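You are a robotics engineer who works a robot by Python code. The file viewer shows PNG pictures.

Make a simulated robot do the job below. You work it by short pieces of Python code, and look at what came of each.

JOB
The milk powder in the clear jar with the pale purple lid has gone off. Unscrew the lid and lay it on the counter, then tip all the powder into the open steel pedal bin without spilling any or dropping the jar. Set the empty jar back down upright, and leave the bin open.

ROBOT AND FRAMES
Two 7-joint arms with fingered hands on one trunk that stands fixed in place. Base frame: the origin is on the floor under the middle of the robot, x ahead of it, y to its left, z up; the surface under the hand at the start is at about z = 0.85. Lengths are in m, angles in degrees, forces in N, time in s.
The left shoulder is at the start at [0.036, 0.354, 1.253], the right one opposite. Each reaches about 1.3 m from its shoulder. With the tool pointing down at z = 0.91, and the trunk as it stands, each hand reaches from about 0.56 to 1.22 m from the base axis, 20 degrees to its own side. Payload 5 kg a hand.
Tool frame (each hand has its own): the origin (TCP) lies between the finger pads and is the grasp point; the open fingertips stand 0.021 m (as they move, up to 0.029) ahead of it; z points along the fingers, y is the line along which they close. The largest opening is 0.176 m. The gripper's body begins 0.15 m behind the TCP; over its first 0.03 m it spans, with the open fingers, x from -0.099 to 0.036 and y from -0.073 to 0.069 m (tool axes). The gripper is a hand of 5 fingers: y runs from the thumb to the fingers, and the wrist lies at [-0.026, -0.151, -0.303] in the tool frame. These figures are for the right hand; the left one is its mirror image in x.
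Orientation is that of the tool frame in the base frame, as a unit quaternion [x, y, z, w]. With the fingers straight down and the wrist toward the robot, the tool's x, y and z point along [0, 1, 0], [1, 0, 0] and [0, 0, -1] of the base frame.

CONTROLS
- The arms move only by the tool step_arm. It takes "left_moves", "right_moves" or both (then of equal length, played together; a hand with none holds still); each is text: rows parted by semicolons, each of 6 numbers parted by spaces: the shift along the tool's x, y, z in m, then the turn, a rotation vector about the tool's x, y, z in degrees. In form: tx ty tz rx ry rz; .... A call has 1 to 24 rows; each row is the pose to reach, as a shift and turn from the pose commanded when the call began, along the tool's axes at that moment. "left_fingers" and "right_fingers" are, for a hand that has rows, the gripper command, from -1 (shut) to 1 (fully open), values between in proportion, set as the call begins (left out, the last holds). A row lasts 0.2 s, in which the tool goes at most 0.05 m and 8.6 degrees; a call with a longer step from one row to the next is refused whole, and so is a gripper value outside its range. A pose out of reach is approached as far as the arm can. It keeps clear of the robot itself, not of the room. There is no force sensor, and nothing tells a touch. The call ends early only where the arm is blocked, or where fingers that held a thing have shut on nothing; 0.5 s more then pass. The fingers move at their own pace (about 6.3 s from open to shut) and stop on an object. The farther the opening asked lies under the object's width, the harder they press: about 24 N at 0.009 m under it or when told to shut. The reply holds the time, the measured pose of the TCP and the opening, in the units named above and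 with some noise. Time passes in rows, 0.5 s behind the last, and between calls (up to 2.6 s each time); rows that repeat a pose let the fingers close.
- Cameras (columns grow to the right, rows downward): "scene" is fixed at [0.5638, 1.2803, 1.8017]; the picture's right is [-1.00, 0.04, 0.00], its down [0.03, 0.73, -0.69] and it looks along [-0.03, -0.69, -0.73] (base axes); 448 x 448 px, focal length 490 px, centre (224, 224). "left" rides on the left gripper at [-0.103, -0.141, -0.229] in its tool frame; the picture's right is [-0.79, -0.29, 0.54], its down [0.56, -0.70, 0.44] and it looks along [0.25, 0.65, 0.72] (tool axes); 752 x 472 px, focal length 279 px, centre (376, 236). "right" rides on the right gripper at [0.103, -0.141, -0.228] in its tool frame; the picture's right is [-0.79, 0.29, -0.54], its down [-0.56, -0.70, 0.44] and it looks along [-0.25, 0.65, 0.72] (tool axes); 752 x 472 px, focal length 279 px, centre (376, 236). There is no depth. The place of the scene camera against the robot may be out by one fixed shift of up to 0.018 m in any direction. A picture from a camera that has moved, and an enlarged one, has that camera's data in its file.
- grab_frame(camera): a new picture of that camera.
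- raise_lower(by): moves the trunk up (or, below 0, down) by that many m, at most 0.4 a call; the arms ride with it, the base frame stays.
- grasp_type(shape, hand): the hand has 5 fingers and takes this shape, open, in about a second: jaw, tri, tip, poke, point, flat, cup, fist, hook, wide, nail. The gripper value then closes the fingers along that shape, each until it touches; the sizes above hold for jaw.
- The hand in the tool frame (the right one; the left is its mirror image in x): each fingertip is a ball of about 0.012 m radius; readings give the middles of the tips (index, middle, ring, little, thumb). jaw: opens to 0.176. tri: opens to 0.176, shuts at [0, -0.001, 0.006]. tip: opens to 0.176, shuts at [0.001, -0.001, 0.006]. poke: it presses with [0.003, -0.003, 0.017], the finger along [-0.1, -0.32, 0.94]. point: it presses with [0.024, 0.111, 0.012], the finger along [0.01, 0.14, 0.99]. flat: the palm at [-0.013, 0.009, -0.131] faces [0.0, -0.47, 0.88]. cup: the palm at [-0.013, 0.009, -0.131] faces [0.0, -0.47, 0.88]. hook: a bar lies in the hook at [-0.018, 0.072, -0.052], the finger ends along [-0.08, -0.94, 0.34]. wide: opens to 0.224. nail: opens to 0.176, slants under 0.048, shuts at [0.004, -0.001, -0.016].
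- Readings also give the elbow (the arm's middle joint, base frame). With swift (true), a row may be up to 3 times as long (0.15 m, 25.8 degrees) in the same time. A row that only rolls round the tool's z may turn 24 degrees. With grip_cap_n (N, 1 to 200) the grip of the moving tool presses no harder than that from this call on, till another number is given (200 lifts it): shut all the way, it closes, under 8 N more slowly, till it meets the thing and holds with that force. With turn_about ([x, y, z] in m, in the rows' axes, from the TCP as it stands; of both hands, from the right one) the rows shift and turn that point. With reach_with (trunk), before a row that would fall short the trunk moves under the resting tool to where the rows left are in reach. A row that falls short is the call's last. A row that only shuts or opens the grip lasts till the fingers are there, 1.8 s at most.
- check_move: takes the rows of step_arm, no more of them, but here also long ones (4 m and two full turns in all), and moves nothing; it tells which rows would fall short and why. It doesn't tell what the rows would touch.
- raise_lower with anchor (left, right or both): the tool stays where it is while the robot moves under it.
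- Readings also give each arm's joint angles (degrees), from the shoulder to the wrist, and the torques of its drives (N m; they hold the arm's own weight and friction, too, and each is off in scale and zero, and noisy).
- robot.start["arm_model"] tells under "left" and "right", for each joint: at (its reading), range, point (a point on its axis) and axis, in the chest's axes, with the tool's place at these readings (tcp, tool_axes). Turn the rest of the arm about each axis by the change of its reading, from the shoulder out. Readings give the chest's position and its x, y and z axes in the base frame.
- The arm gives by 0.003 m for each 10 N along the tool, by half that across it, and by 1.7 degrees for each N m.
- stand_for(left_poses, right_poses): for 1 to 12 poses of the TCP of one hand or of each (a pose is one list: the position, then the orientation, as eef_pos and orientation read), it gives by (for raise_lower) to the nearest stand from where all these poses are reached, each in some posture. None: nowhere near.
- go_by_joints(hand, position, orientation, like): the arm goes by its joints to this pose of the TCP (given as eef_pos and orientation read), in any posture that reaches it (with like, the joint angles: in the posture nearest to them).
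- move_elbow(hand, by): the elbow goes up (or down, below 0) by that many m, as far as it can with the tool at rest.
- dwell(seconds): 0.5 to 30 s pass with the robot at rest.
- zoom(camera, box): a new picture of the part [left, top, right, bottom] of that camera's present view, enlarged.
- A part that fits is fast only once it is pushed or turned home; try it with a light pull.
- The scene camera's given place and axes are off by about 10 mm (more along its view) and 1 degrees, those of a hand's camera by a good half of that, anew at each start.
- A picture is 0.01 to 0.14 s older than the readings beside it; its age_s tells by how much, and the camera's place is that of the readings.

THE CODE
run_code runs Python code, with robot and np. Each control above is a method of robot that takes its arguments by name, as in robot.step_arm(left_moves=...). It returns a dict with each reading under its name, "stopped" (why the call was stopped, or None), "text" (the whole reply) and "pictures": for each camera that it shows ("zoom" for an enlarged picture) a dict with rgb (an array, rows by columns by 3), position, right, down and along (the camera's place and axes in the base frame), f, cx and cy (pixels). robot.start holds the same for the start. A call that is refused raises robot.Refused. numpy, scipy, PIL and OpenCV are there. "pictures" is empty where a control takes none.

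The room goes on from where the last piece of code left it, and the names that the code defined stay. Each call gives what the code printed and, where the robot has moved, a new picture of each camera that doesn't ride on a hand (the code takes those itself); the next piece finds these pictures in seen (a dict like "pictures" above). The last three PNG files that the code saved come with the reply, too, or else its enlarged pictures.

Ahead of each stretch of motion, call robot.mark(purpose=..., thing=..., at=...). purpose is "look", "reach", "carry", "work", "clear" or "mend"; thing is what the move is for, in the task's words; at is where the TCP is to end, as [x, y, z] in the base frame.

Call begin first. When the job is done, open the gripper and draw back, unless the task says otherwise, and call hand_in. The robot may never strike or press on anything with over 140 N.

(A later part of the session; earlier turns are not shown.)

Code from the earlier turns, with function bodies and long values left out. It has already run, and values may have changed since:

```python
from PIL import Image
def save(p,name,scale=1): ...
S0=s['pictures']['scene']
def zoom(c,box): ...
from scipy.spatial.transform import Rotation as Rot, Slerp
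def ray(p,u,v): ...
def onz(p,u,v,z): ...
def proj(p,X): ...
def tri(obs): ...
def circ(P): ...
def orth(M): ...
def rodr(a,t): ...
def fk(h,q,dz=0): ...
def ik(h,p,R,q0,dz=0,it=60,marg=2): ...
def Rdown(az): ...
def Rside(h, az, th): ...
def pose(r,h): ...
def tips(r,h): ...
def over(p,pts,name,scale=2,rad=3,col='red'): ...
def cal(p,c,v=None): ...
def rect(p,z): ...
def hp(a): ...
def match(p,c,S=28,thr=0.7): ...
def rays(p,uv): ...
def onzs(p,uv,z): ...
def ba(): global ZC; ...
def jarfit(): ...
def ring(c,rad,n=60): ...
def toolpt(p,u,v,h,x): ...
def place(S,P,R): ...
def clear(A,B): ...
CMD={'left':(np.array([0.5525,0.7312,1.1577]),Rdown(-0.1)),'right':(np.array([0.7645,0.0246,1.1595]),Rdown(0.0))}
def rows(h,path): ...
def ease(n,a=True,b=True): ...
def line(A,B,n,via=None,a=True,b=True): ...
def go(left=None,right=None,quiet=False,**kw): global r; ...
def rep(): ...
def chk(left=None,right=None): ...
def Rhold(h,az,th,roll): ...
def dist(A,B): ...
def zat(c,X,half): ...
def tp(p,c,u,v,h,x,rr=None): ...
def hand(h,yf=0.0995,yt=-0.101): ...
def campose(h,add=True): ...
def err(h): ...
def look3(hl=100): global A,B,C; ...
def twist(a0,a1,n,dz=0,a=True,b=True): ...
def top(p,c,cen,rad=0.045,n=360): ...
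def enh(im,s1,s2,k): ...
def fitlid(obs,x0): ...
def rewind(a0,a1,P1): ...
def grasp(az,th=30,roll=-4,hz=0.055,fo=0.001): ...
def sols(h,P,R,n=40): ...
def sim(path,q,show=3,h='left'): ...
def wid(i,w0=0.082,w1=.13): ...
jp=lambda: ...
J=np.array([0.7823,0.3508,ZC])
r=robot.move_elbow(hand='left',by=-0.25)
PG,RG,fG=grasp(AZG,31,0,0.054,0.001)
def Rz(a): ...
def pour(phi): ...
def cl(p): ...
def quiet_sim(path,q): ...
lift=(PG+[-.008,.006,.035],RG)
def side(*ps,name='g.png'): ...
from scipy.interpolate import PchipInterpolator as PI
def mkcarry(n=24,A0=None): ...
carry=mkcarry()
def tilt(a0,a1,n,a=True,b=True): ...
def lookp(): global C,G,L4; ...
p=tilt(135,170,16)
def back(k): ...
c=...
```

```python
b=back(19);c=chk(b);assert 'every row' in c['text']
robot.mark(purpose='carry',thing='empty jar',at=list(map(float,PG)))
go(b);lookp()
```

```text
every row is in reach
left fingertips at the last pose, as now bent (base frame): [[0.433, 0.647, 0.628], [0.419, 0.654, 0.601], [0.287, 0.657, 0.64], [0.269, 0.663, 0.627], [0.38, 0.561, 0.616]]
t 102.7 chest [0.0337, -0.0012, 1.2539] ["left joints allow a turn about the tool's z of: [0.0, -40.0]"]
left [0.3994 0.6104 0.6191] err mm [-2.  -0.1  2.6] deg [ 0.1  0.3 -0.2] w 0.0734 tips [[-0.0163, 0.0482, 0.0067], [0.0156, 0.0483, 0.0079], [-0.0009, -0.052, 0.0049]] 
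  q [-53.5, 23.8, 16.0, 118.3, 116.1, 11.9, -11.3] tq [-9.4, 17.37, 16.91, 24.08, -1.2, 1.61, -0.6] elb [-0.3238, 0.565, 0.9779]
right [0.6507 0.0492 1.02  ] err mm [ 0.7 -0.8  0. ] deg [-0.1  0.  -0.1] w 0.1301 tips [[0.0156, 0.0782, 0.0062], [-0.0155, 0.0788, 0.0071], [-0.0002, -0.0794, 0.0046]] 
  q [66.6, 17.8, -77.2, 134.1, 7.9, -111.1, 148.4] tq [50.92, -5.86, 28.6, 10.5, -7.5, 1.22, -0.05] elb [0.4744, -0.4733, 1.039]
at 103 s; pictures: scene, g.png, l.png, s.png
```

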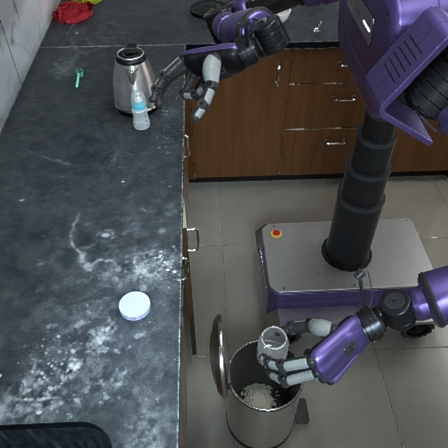

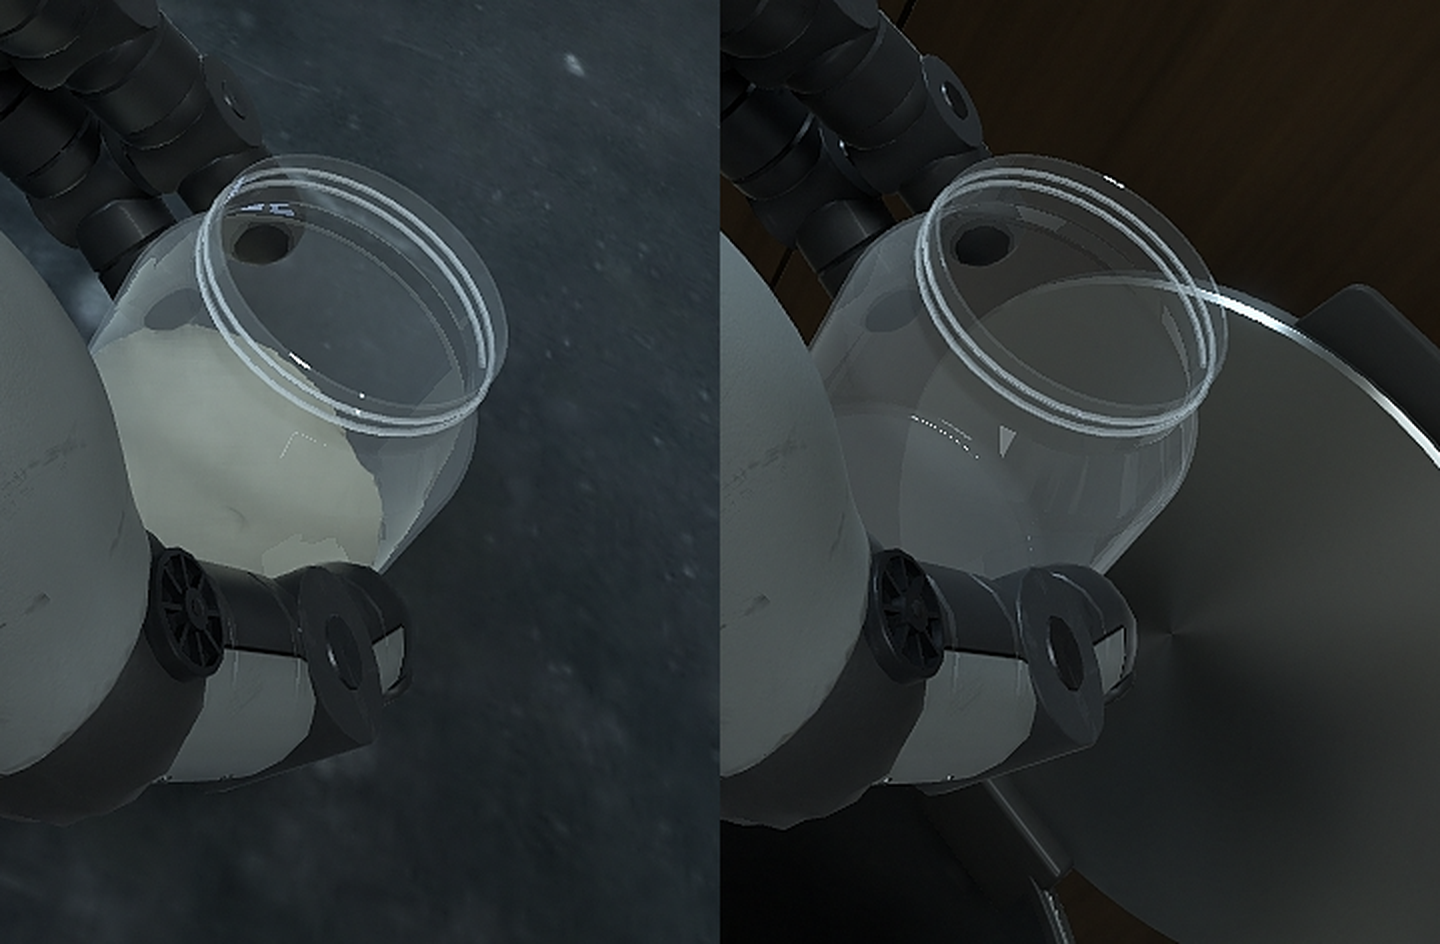

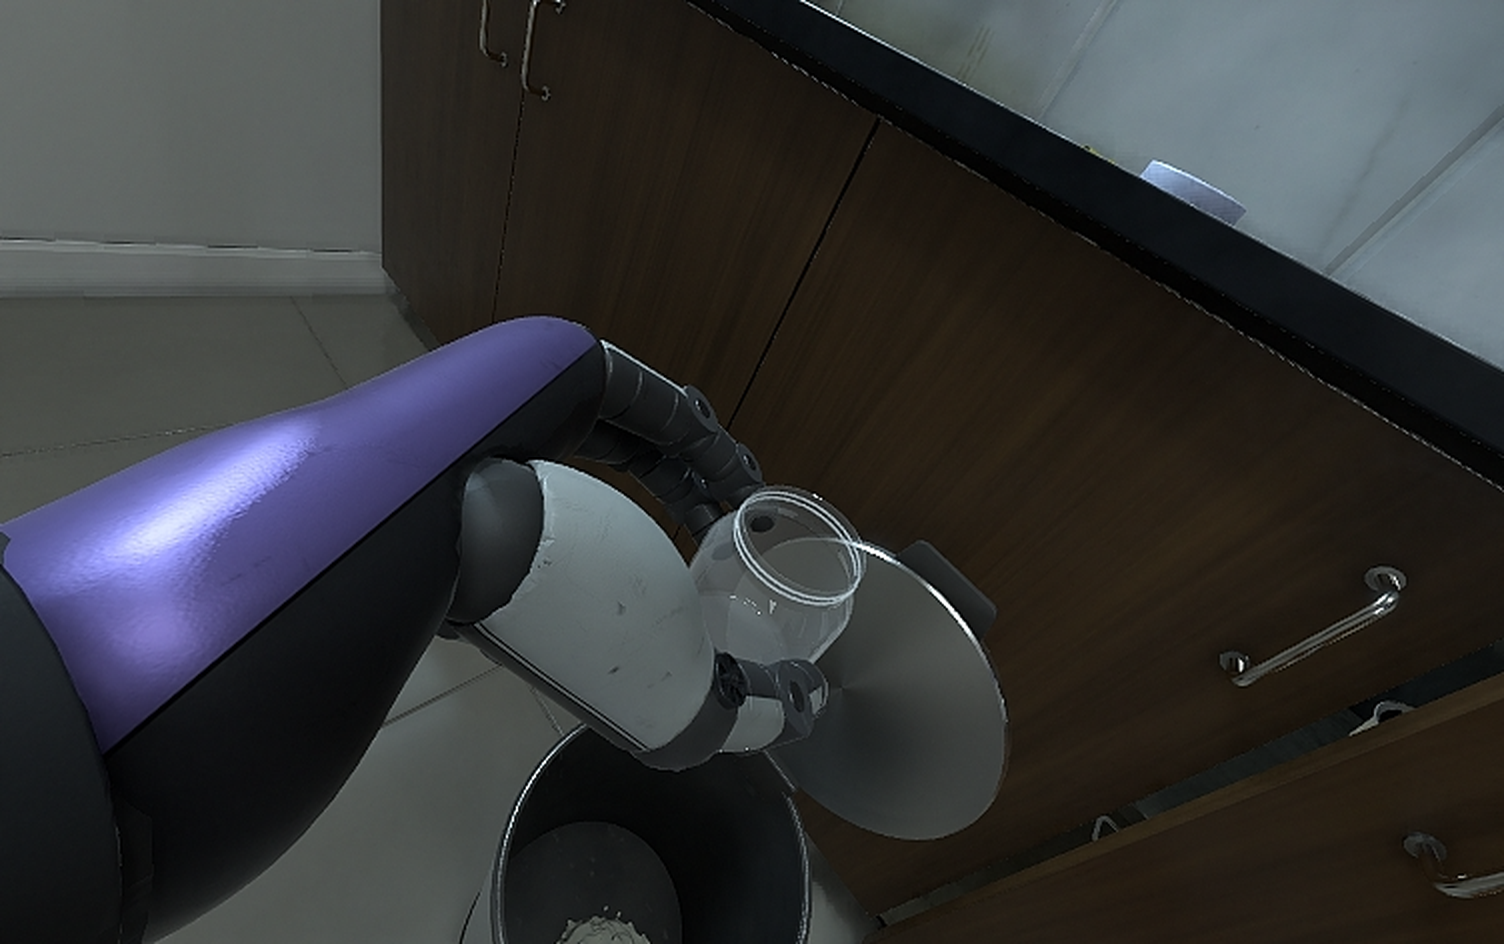

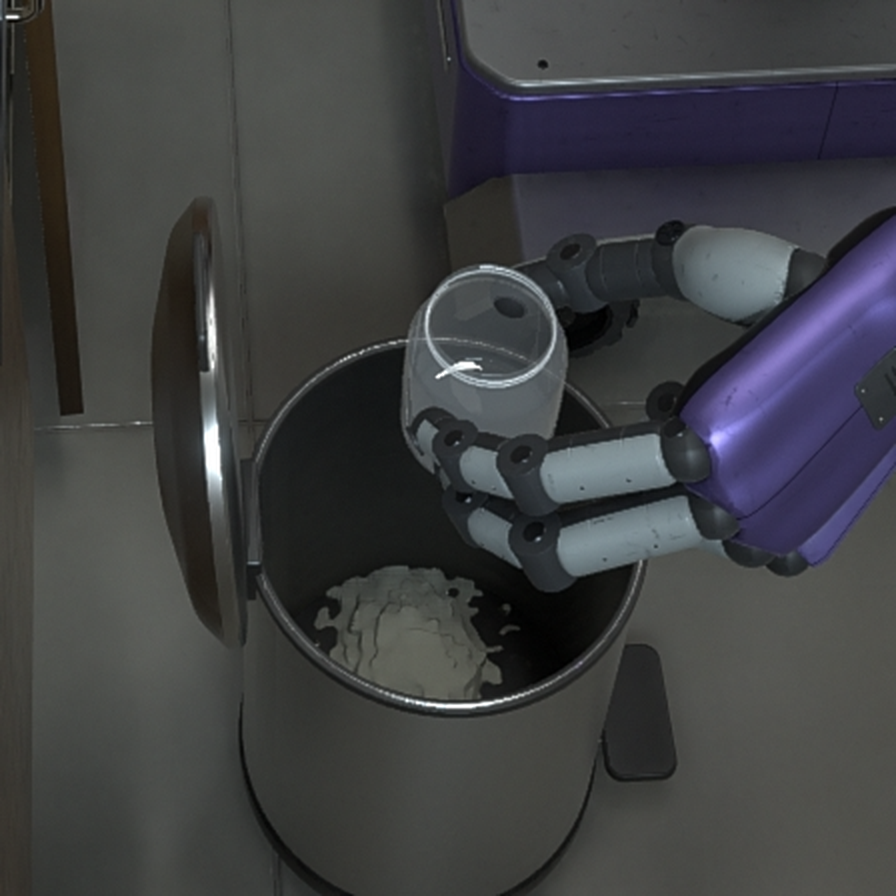

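```python
PE=(PG+[-.0005,-.001,-.0008],RG)
def ret(ty):
    n=24;A0=CMD['left'];c=line(A0,PE,400,via=[[0.40,0.64,0.85],[0.47,0.60,1.03],PE[0]+[-.06,.04,.10],PE[0]+[0,0,.08]],a=False,b=False)
    Ps=np.array([A0[0]]+[x[0] for x in c]);S=np.r_[0,np.cumsum(np.linalg.norm(np.diff(Ps,axis=0),axis=1))]
    v=np.ones(n);v[:3]=[.3,.6,.85];v[-7:]=[.85,.7,.55,.4,.28,.17,.08];ss=np.cumsum(v)/v.sum()
    y0=np.degrees(Rot.from_matrix(A0[1]@RG.T).as_rotvec()[2]);f=PI([0,ty,1],[y0,0,0])
    return [(np.array([np.interp(t*S[-1],S,Ps[:,i]) for i in range(3)]),Rz(float(f(t)))@RG) for t in ss]
for ty in(.2,.3,.45,.6):
    p=ret(ty);Q,em=quiet_sim(p,r['left_joint angles']);c=robot.check_move(left_moves=rows('left',p))
    print(ty,round(em,4),Q[2].round(),Q[-1].round(),'j4',Q[:,3].max().round(),'maxdq',np.abs(np.diff(Q,axis=0)).max().round(),c['text'].split('\n')[0][:150])
print(np.array([cl(x) for x in p]).T);print([np.round(x[0],3) for x in p])
```

```text
0.2 0.0001 [-56.  28.  30. 118. 116. -14.  -9.] [ 12.  56. -18. 123.  27. -41. 103.] j4 137.0 maxdq 15.0 every row is in reach
0.3 0.0001 [-59.  30.  26. 121. 117.  -3.  -8.] [ 12.  56. -18. 123.  27. -41. 103.] j4 137.0 maxdq 15.0 every row is in reach
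0.45 0.0001 [-60.  31.  24. 122. 119.   4.  -8.] [ 12.  56. -18. 123.  27. -41. 103.] j4 137.0 maxdq 16.0 every row is in reach
0.6 0.0001 [-60.  31.  23. 123. 120.   8.  -9.] [ 11.  54. -17. 123.  28. -42. 100.] j4 137.0 maxdq 51.0 every row is in reach
[[ 0.205  0.227  0.259  0.297  0.335  0.373  0.408  0.44   0.468  0.492
   0.512  0.53   0.545  0.559  0.571  0.582  0.59   0.594  0.593  0.586
   0.576  0.568  0.562  0.56 ]
 [ 0.083  0.086  0.095  0.11   0.129  0.151  0.173  0.194  0.216  0.235
   0.253  0.271  0.288  0.305  0.321  0.337  0.352  0.359  0.357  0.35
   0.341  0.333  0.328  0.325]
 [ 0.16   0.159  0.155  0.148  0.139  0.126  0.11   0.089  0.074  0.062
   0.048  0.04   0.04   0.046  0.05   0.051  0.046  0.038  0.025  0.009
  -0.005 -0.016 -0.023 -0.026]]
[array([0.401, 0.612, 0.628]), array([0.402, 0.614, 0.652]), array([0.404, 0.617, 0.685]), array([0.408, 0.618, 0.724]), array([0.416, 0.616, 0.762]), array([0.426, 0.611, 0.8  ]), array([0.441, 0.603, 0.836]), array([0.459, 0.592, 0.868]), array([0.481, 0.578, 0.898]), array([0.506, 0.56 , 0.922]), array([0.533, 0.54 , 0.943]), array([0.562, 0.519, 0.959]), array([0.592, 0.496, 0.971]), array([0.623, 0.473, 0.979]), array([0.654, 0.449, 0.983]), array([0.685, 0.425, 0.983]), array([0.716, 0.402, 0.979]), array([0.741, 0.382, 0.97 ]), array([0.76 , 0.367, 0.957]), array([0.772, 0.359, 0.942]), array([0.778, 0.355, 0.928]), array([0.779, 0.354, 0.917]), array([0.78 , 0.353, 0.91 ]), array([0.78 , 0.353, 0.907])]
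at 103 s; pictures: scene
```

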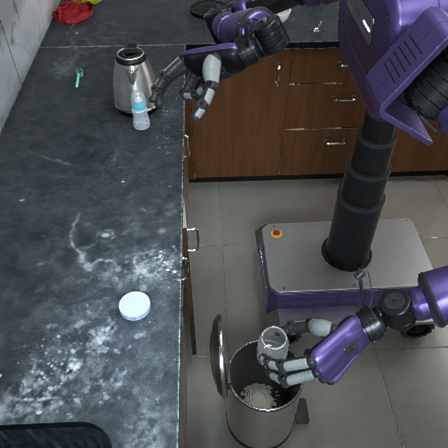

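```python
p=ret(.3)
robot.mark(purpose='carry',thing='empty jar',at=list(map(float,PE[0])))
go(p);err('left');look3()
```

```text
t 108.2 chest [0.0341, -0.0013, 1.2535] ["left joints allow a turn about the tool's z of: [350.0, -110.0]"]
left [0.7801 0.3528 0.9086] err mm [ 0.5 -0.5  1.7] deg [-0.1  0.4  0.2] w 0.0734 tips [[-0.0163, 0.0482, 0.0067], [0.0156, 0.0483, 0.0079], [-0.0009, -0.052, 0.0049]] 
  q [9.5, 48.4, -11.3, 123.4, 30.6, -45.8, 92.9] tq [45.11, 28.72, 24.55, 20.33, -1.94, 7.23, -0.69] elb [0.1062, 0.7236, 0.9253]
right [0.6506 0.0492 1.02  ] err mm [ 0.6 -0.8  0. ] deg [-0.1  0.  -0.1] w 0.1301 tips [[0.0156, 0.0782, 0.0062], [-0.0155, 0.0788, 0.0071], [-0.0002, -0.0794, 0.0046]] 
  q [66.6, 17.7, -77.2, 134.1, 7.9, -111.2, 148.4] tq [50.29, -4.99, 28.84, 11.41, -7.39, 1.28, 0.0] elb [0.4744, -0.4733, 1.039]
left cam-based err mm [-0.3 -0.8  1.9] deg [-0.21  0.25  0.44]
at 108 s; pictures: scene, l.png, r.png, s.png
```

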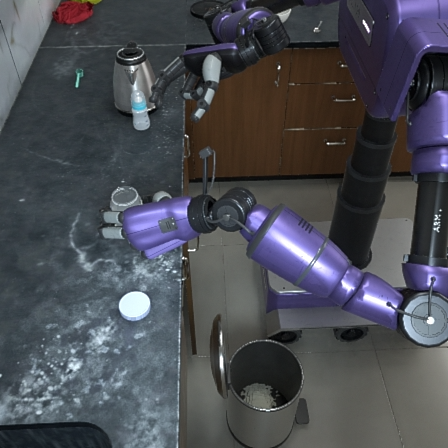

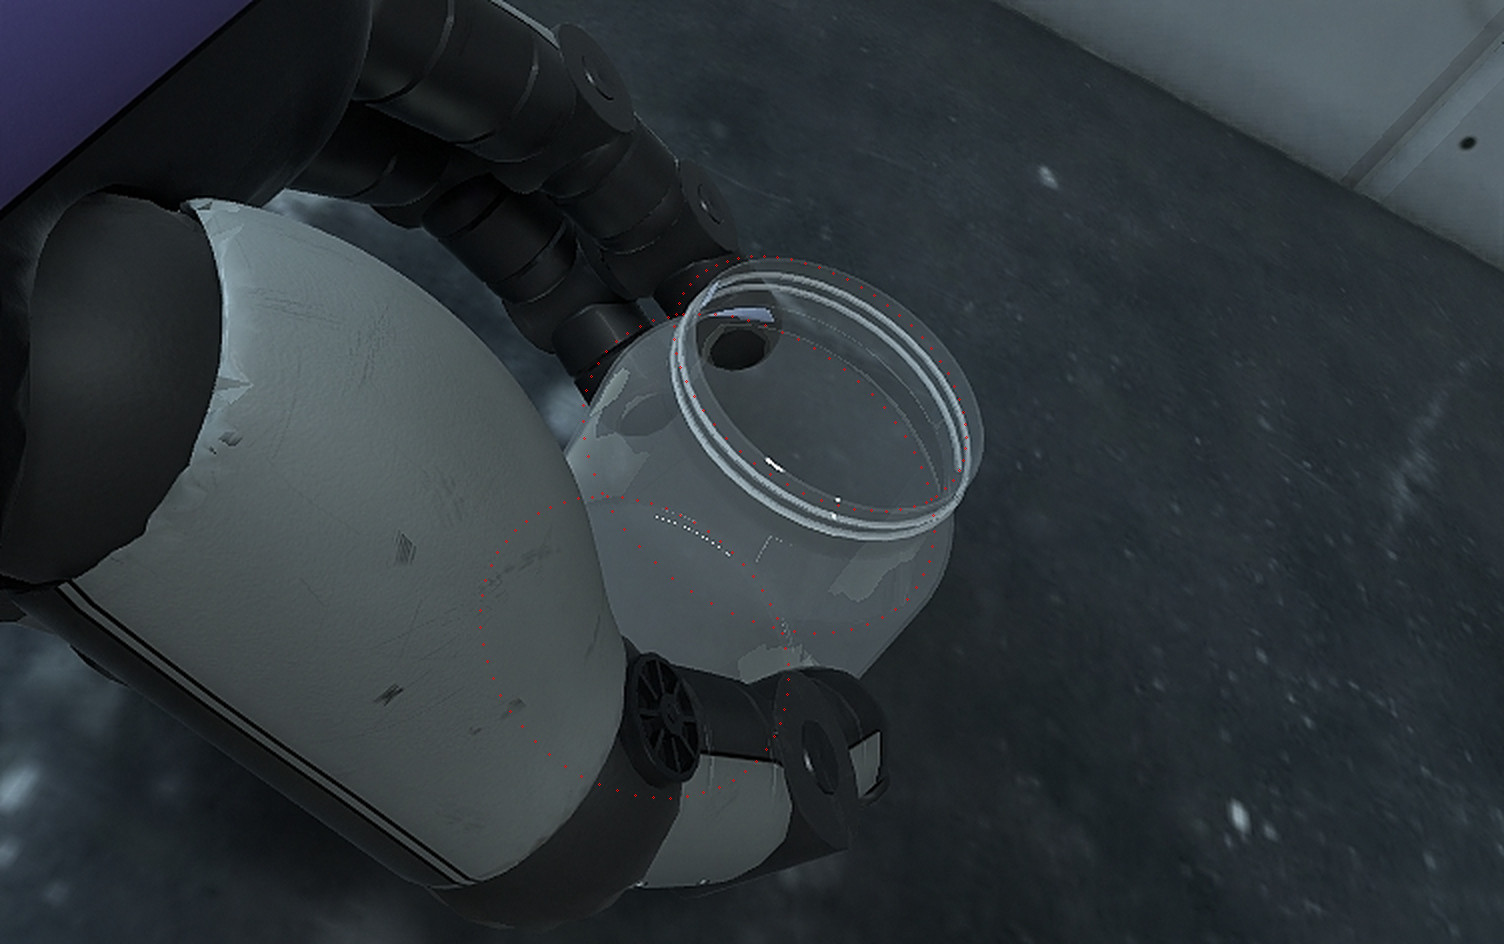

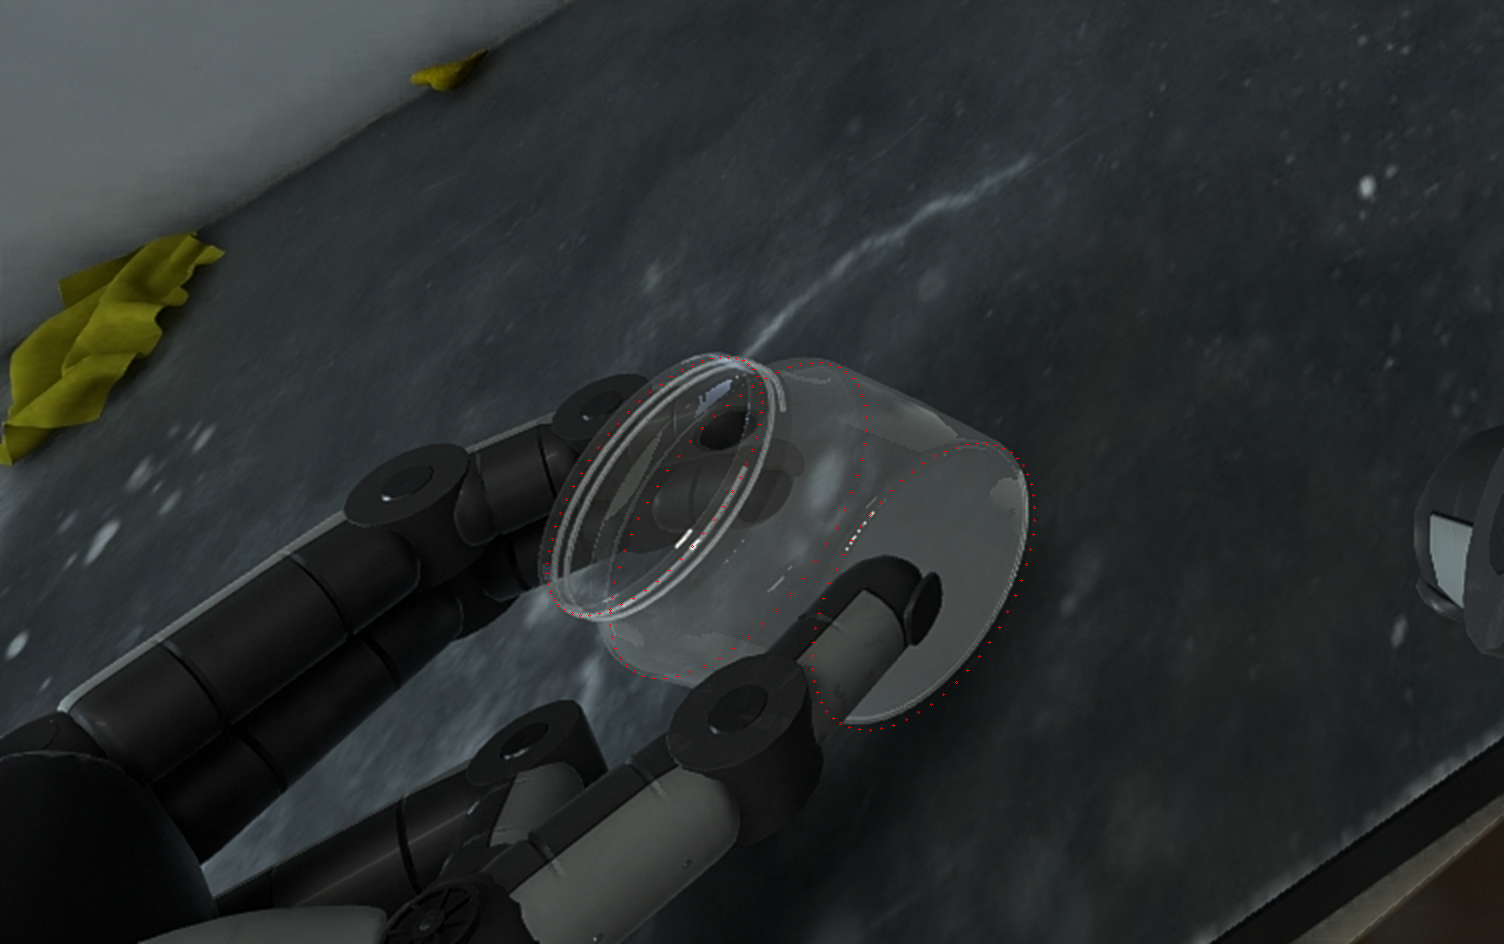

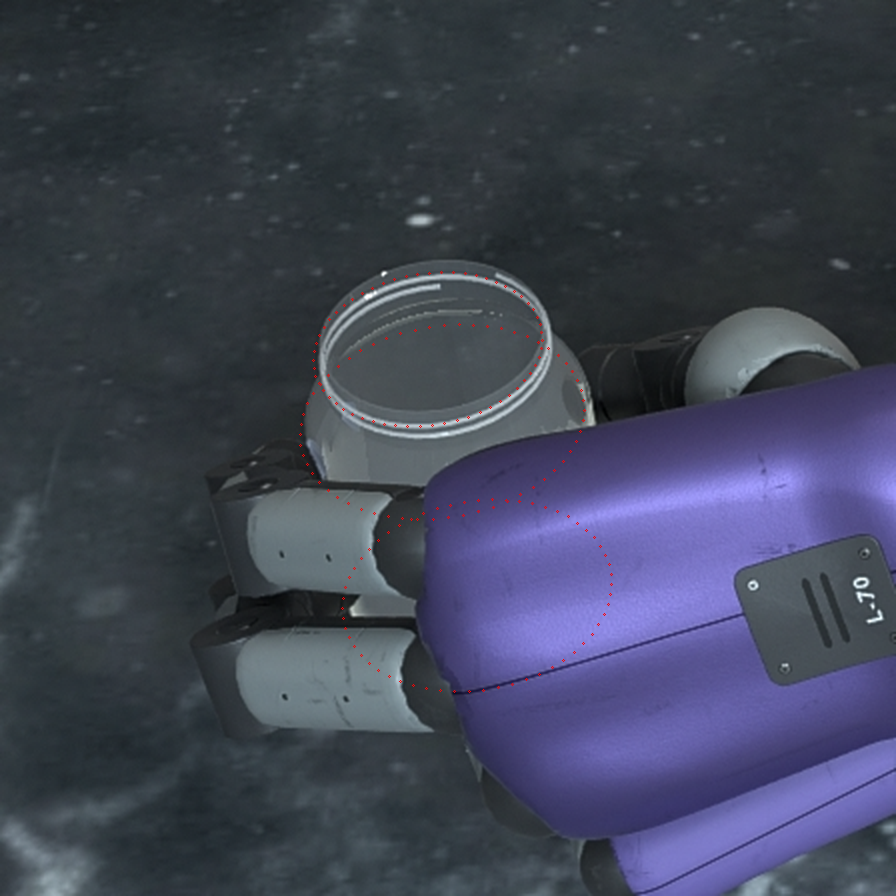

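```python
dn=(CMD['left'][0]+[0,0,-.0018],RG)
go([dn],quiet=True)
end=(PG-0.17*fG+[-.01,0,.11],RG)
robot.mark(purpose='clear',thing='empty jar',at=list(map(float,end[0])))
go([dn],left_fingers=0.25);assert r['left_width']>0.1
p=line(dn,end,11,via=[PG-0.08*fG+[0,0,.02]]);c=chk(p);assert 'every row' in c['text']
go(p,left_fingers=0.9)
B=zat('right',J+[0,0,.05],80);over(cal(B,'right'),jp(),'r.png',rad=1)
C=zoom('scene',[170,270,350,448]);save(C,'s.png',2)
SF=robot.grab_frame(camera='scene')['pictures']['scene']
Image.fromarray(np.hstack([S0['rgb'],SF['rgb']]).astype(np.uint8)).resize((1792,896),Image.LANCZOS).save('f.png')
```

```text
t 110.6 chest [0.034, -0.0012, 1.2538] ["left joints allow a turn about the tool's z of: [350.0, -110.0]"]
left [0.7801 0.3527 0.9068] err mm [ 0.5 -0.6  1.7] deg [-0.1  0.3  0.1] w 0.1087 tips [[-0.0158, 0.0669, 0.0067], [0.0152, 0.0664, 0.0069], [-0.0006, -0.0698, 0.0047]] 
  q [9.4, 48.4, -11.3, 123.2, 30.7, -45.7, 92.5] tq [45.37, 31.31, 25.73, 18.27, -1.78, 6.89, -0.63] elb [0.1037, 0.7209, 0.9204]
right [0.6506 0.0493 1.0201] err mm [ 0.6 -0.7  0.1] deg [-0.1  0.  -0.1] w 0.1301 tips [[0.0156, 0.0782, 0.0062], [-0.0155, 0.0788, 0.0071], [-0.0002, -0.0794, 0.0046]] 
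  q [66.6, 17.7, -77.2, 134.1, 7.9, -111.2, 148.4] tq [50.6, -5.28, 29.09, 11.45, -7.5, 1.08, 0.0] elb [0.4744, -0.4733, 1.039]
every row is in reach
left fingertips at the last pose, as now bent (base frame): [[0.744, 0.522, 1.028], [0.736, 0.535, 1.001], [0.613, 0.581, 1.031], [0.601, 0.598, 1.02], [0.623, 0.458, 1.016]]
t 113.8 chest [0.0339, -0.0012, 1.2537] ["left joints allow a turn about the tool's z of: [20.0, -160.0]"]
left [0.6802 0.4991 1.0201] err mm [0.2 0.6 2.4] deg [0.1 0.5 0. ] w 0.1684 tips [[-0.0149, 0.094, 0.008], [0.0151, 0.0965, 0.0071], [-0.0004, -0.0976, 0.0053]] 
  q [-24.8, 64.9, 30.0, 130.1, 59.0, -38.1, 84.2] tq [30.19, 39.57, 31.59, 10.04, -1.13, 6.95, -0.66] elb [-0.0272, 0.8118, 1.0652]
right [0.6506 0.0494 1.0201] err mm [ 0.6 -0.6  0.1] deg [-0.1  0.  -0.1] w 0.1301 tips [[0.0156, 0.0782, 0.0062], [-0.0155, 0.0788, 0.0071], [-0.0002, -0.0794, 0.0046]] 
  q [66.6, 17.7, -77.2, 134.1, 7.9, -111.2, 148.4] tq [51.65, -6.18, 28.73, 10.55, -7.43, 1.23, 0.03] elb [0.4744, -0.4733, 1.039]
at 114 s; pictures: scene, r.png, s.png, f.png
```

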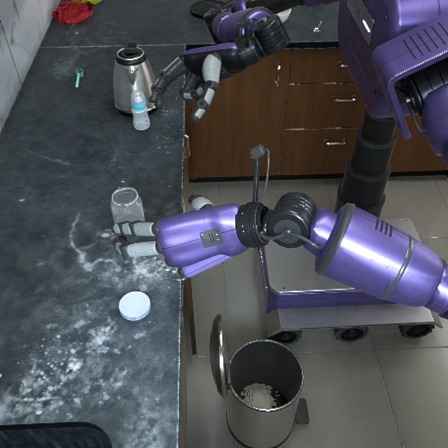

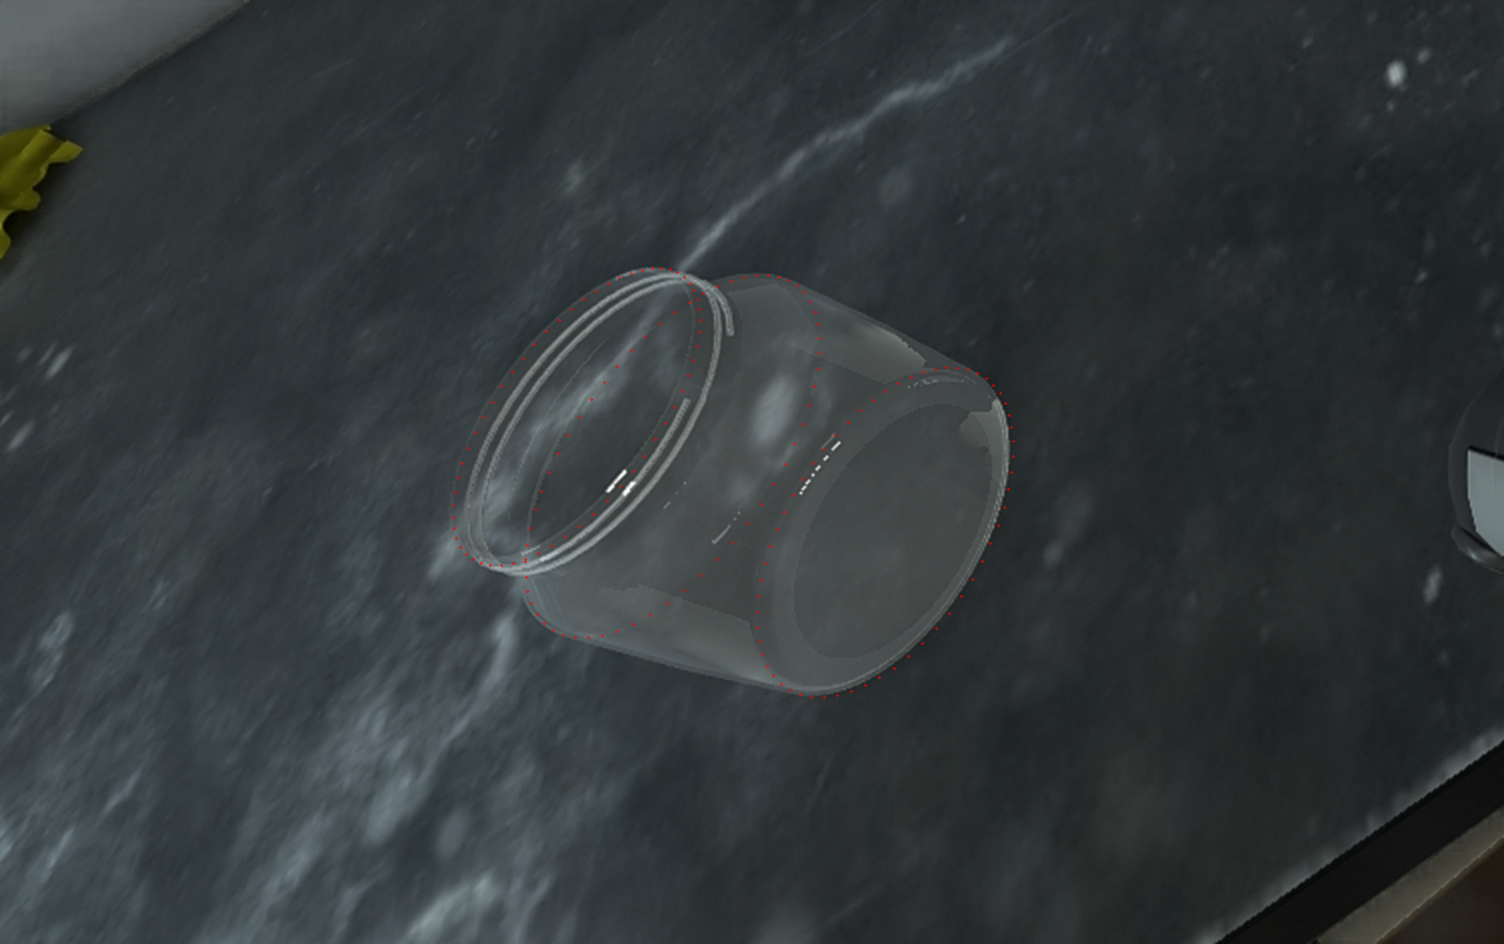

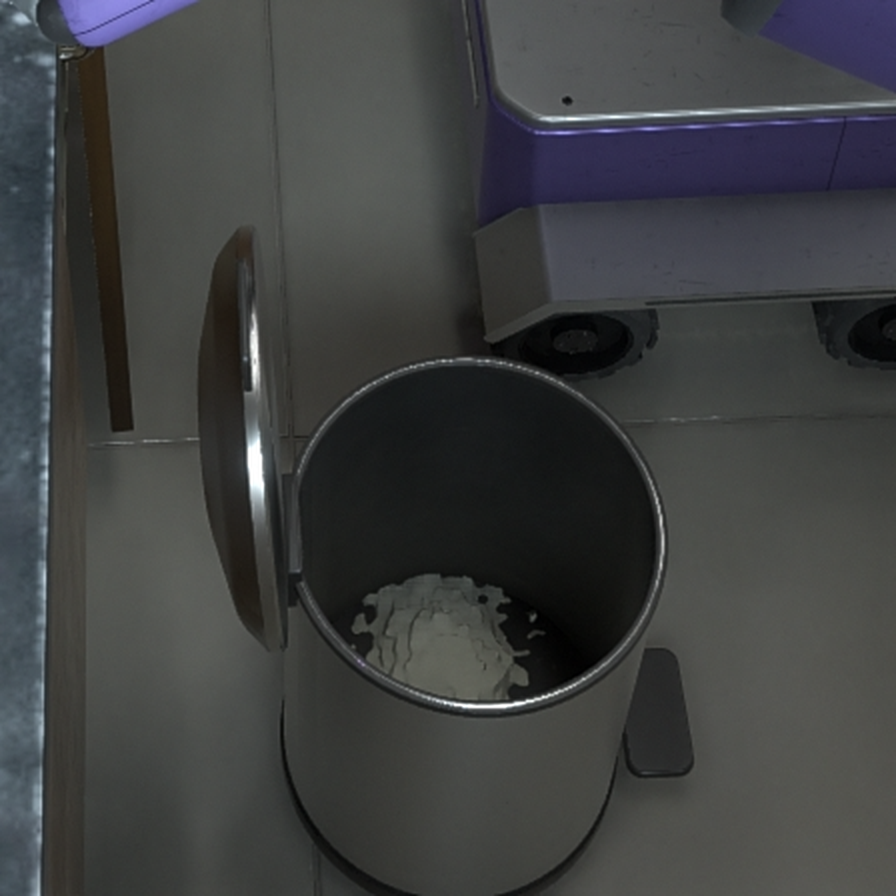

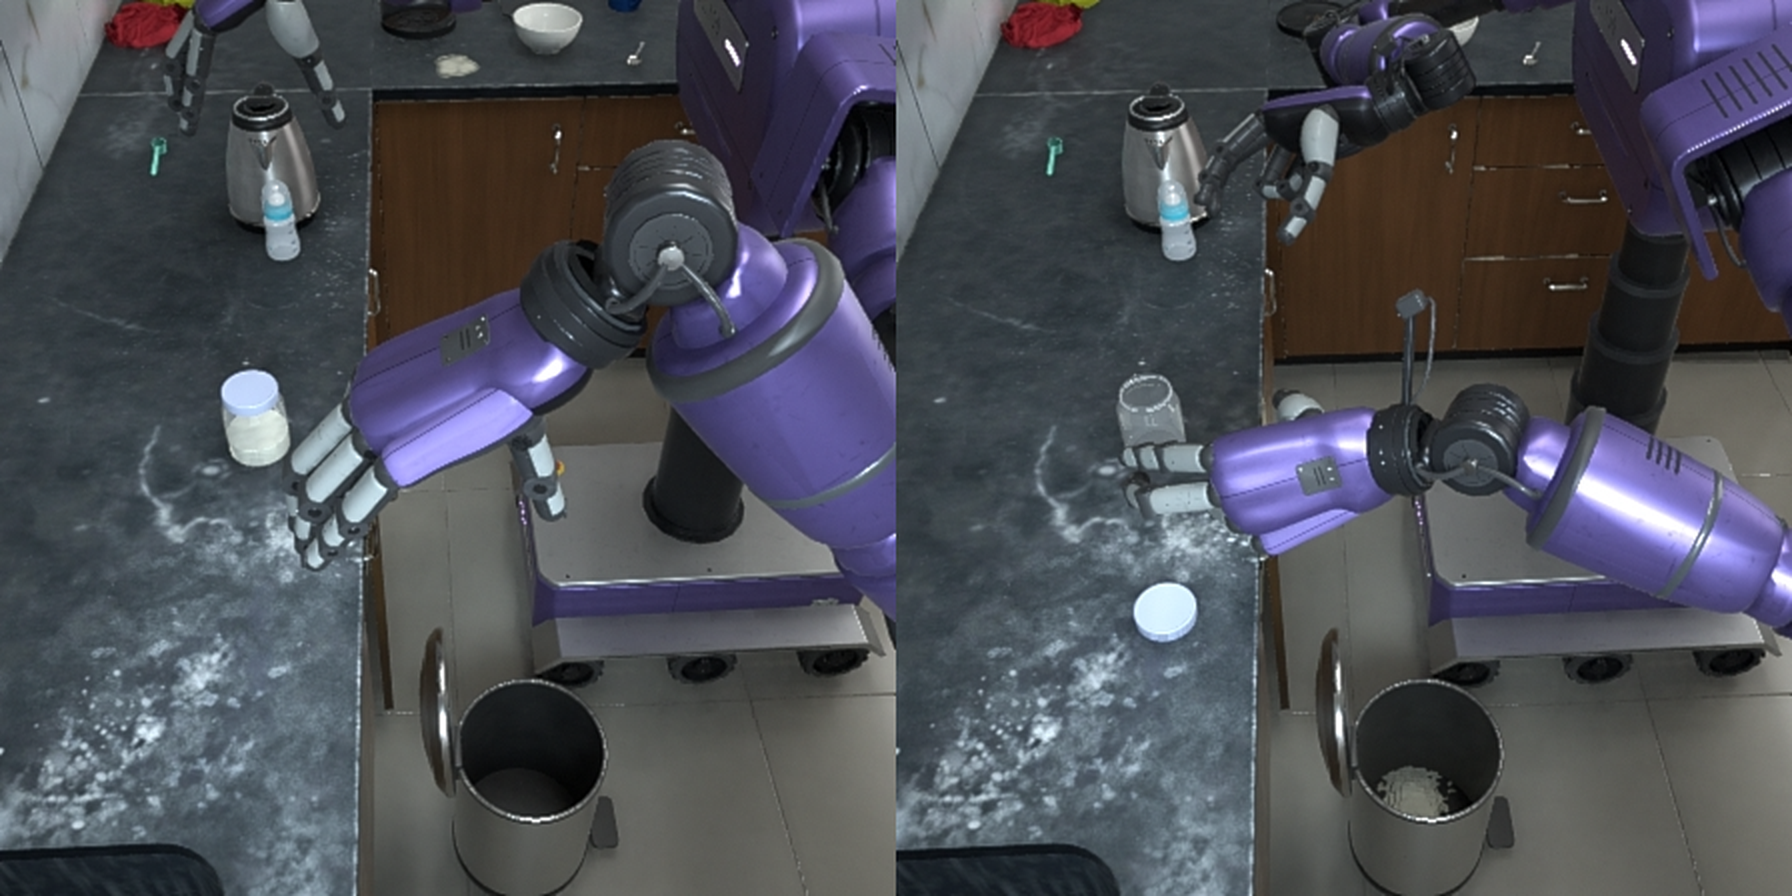

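Request:
hand_in()

```text
Handed in.
```

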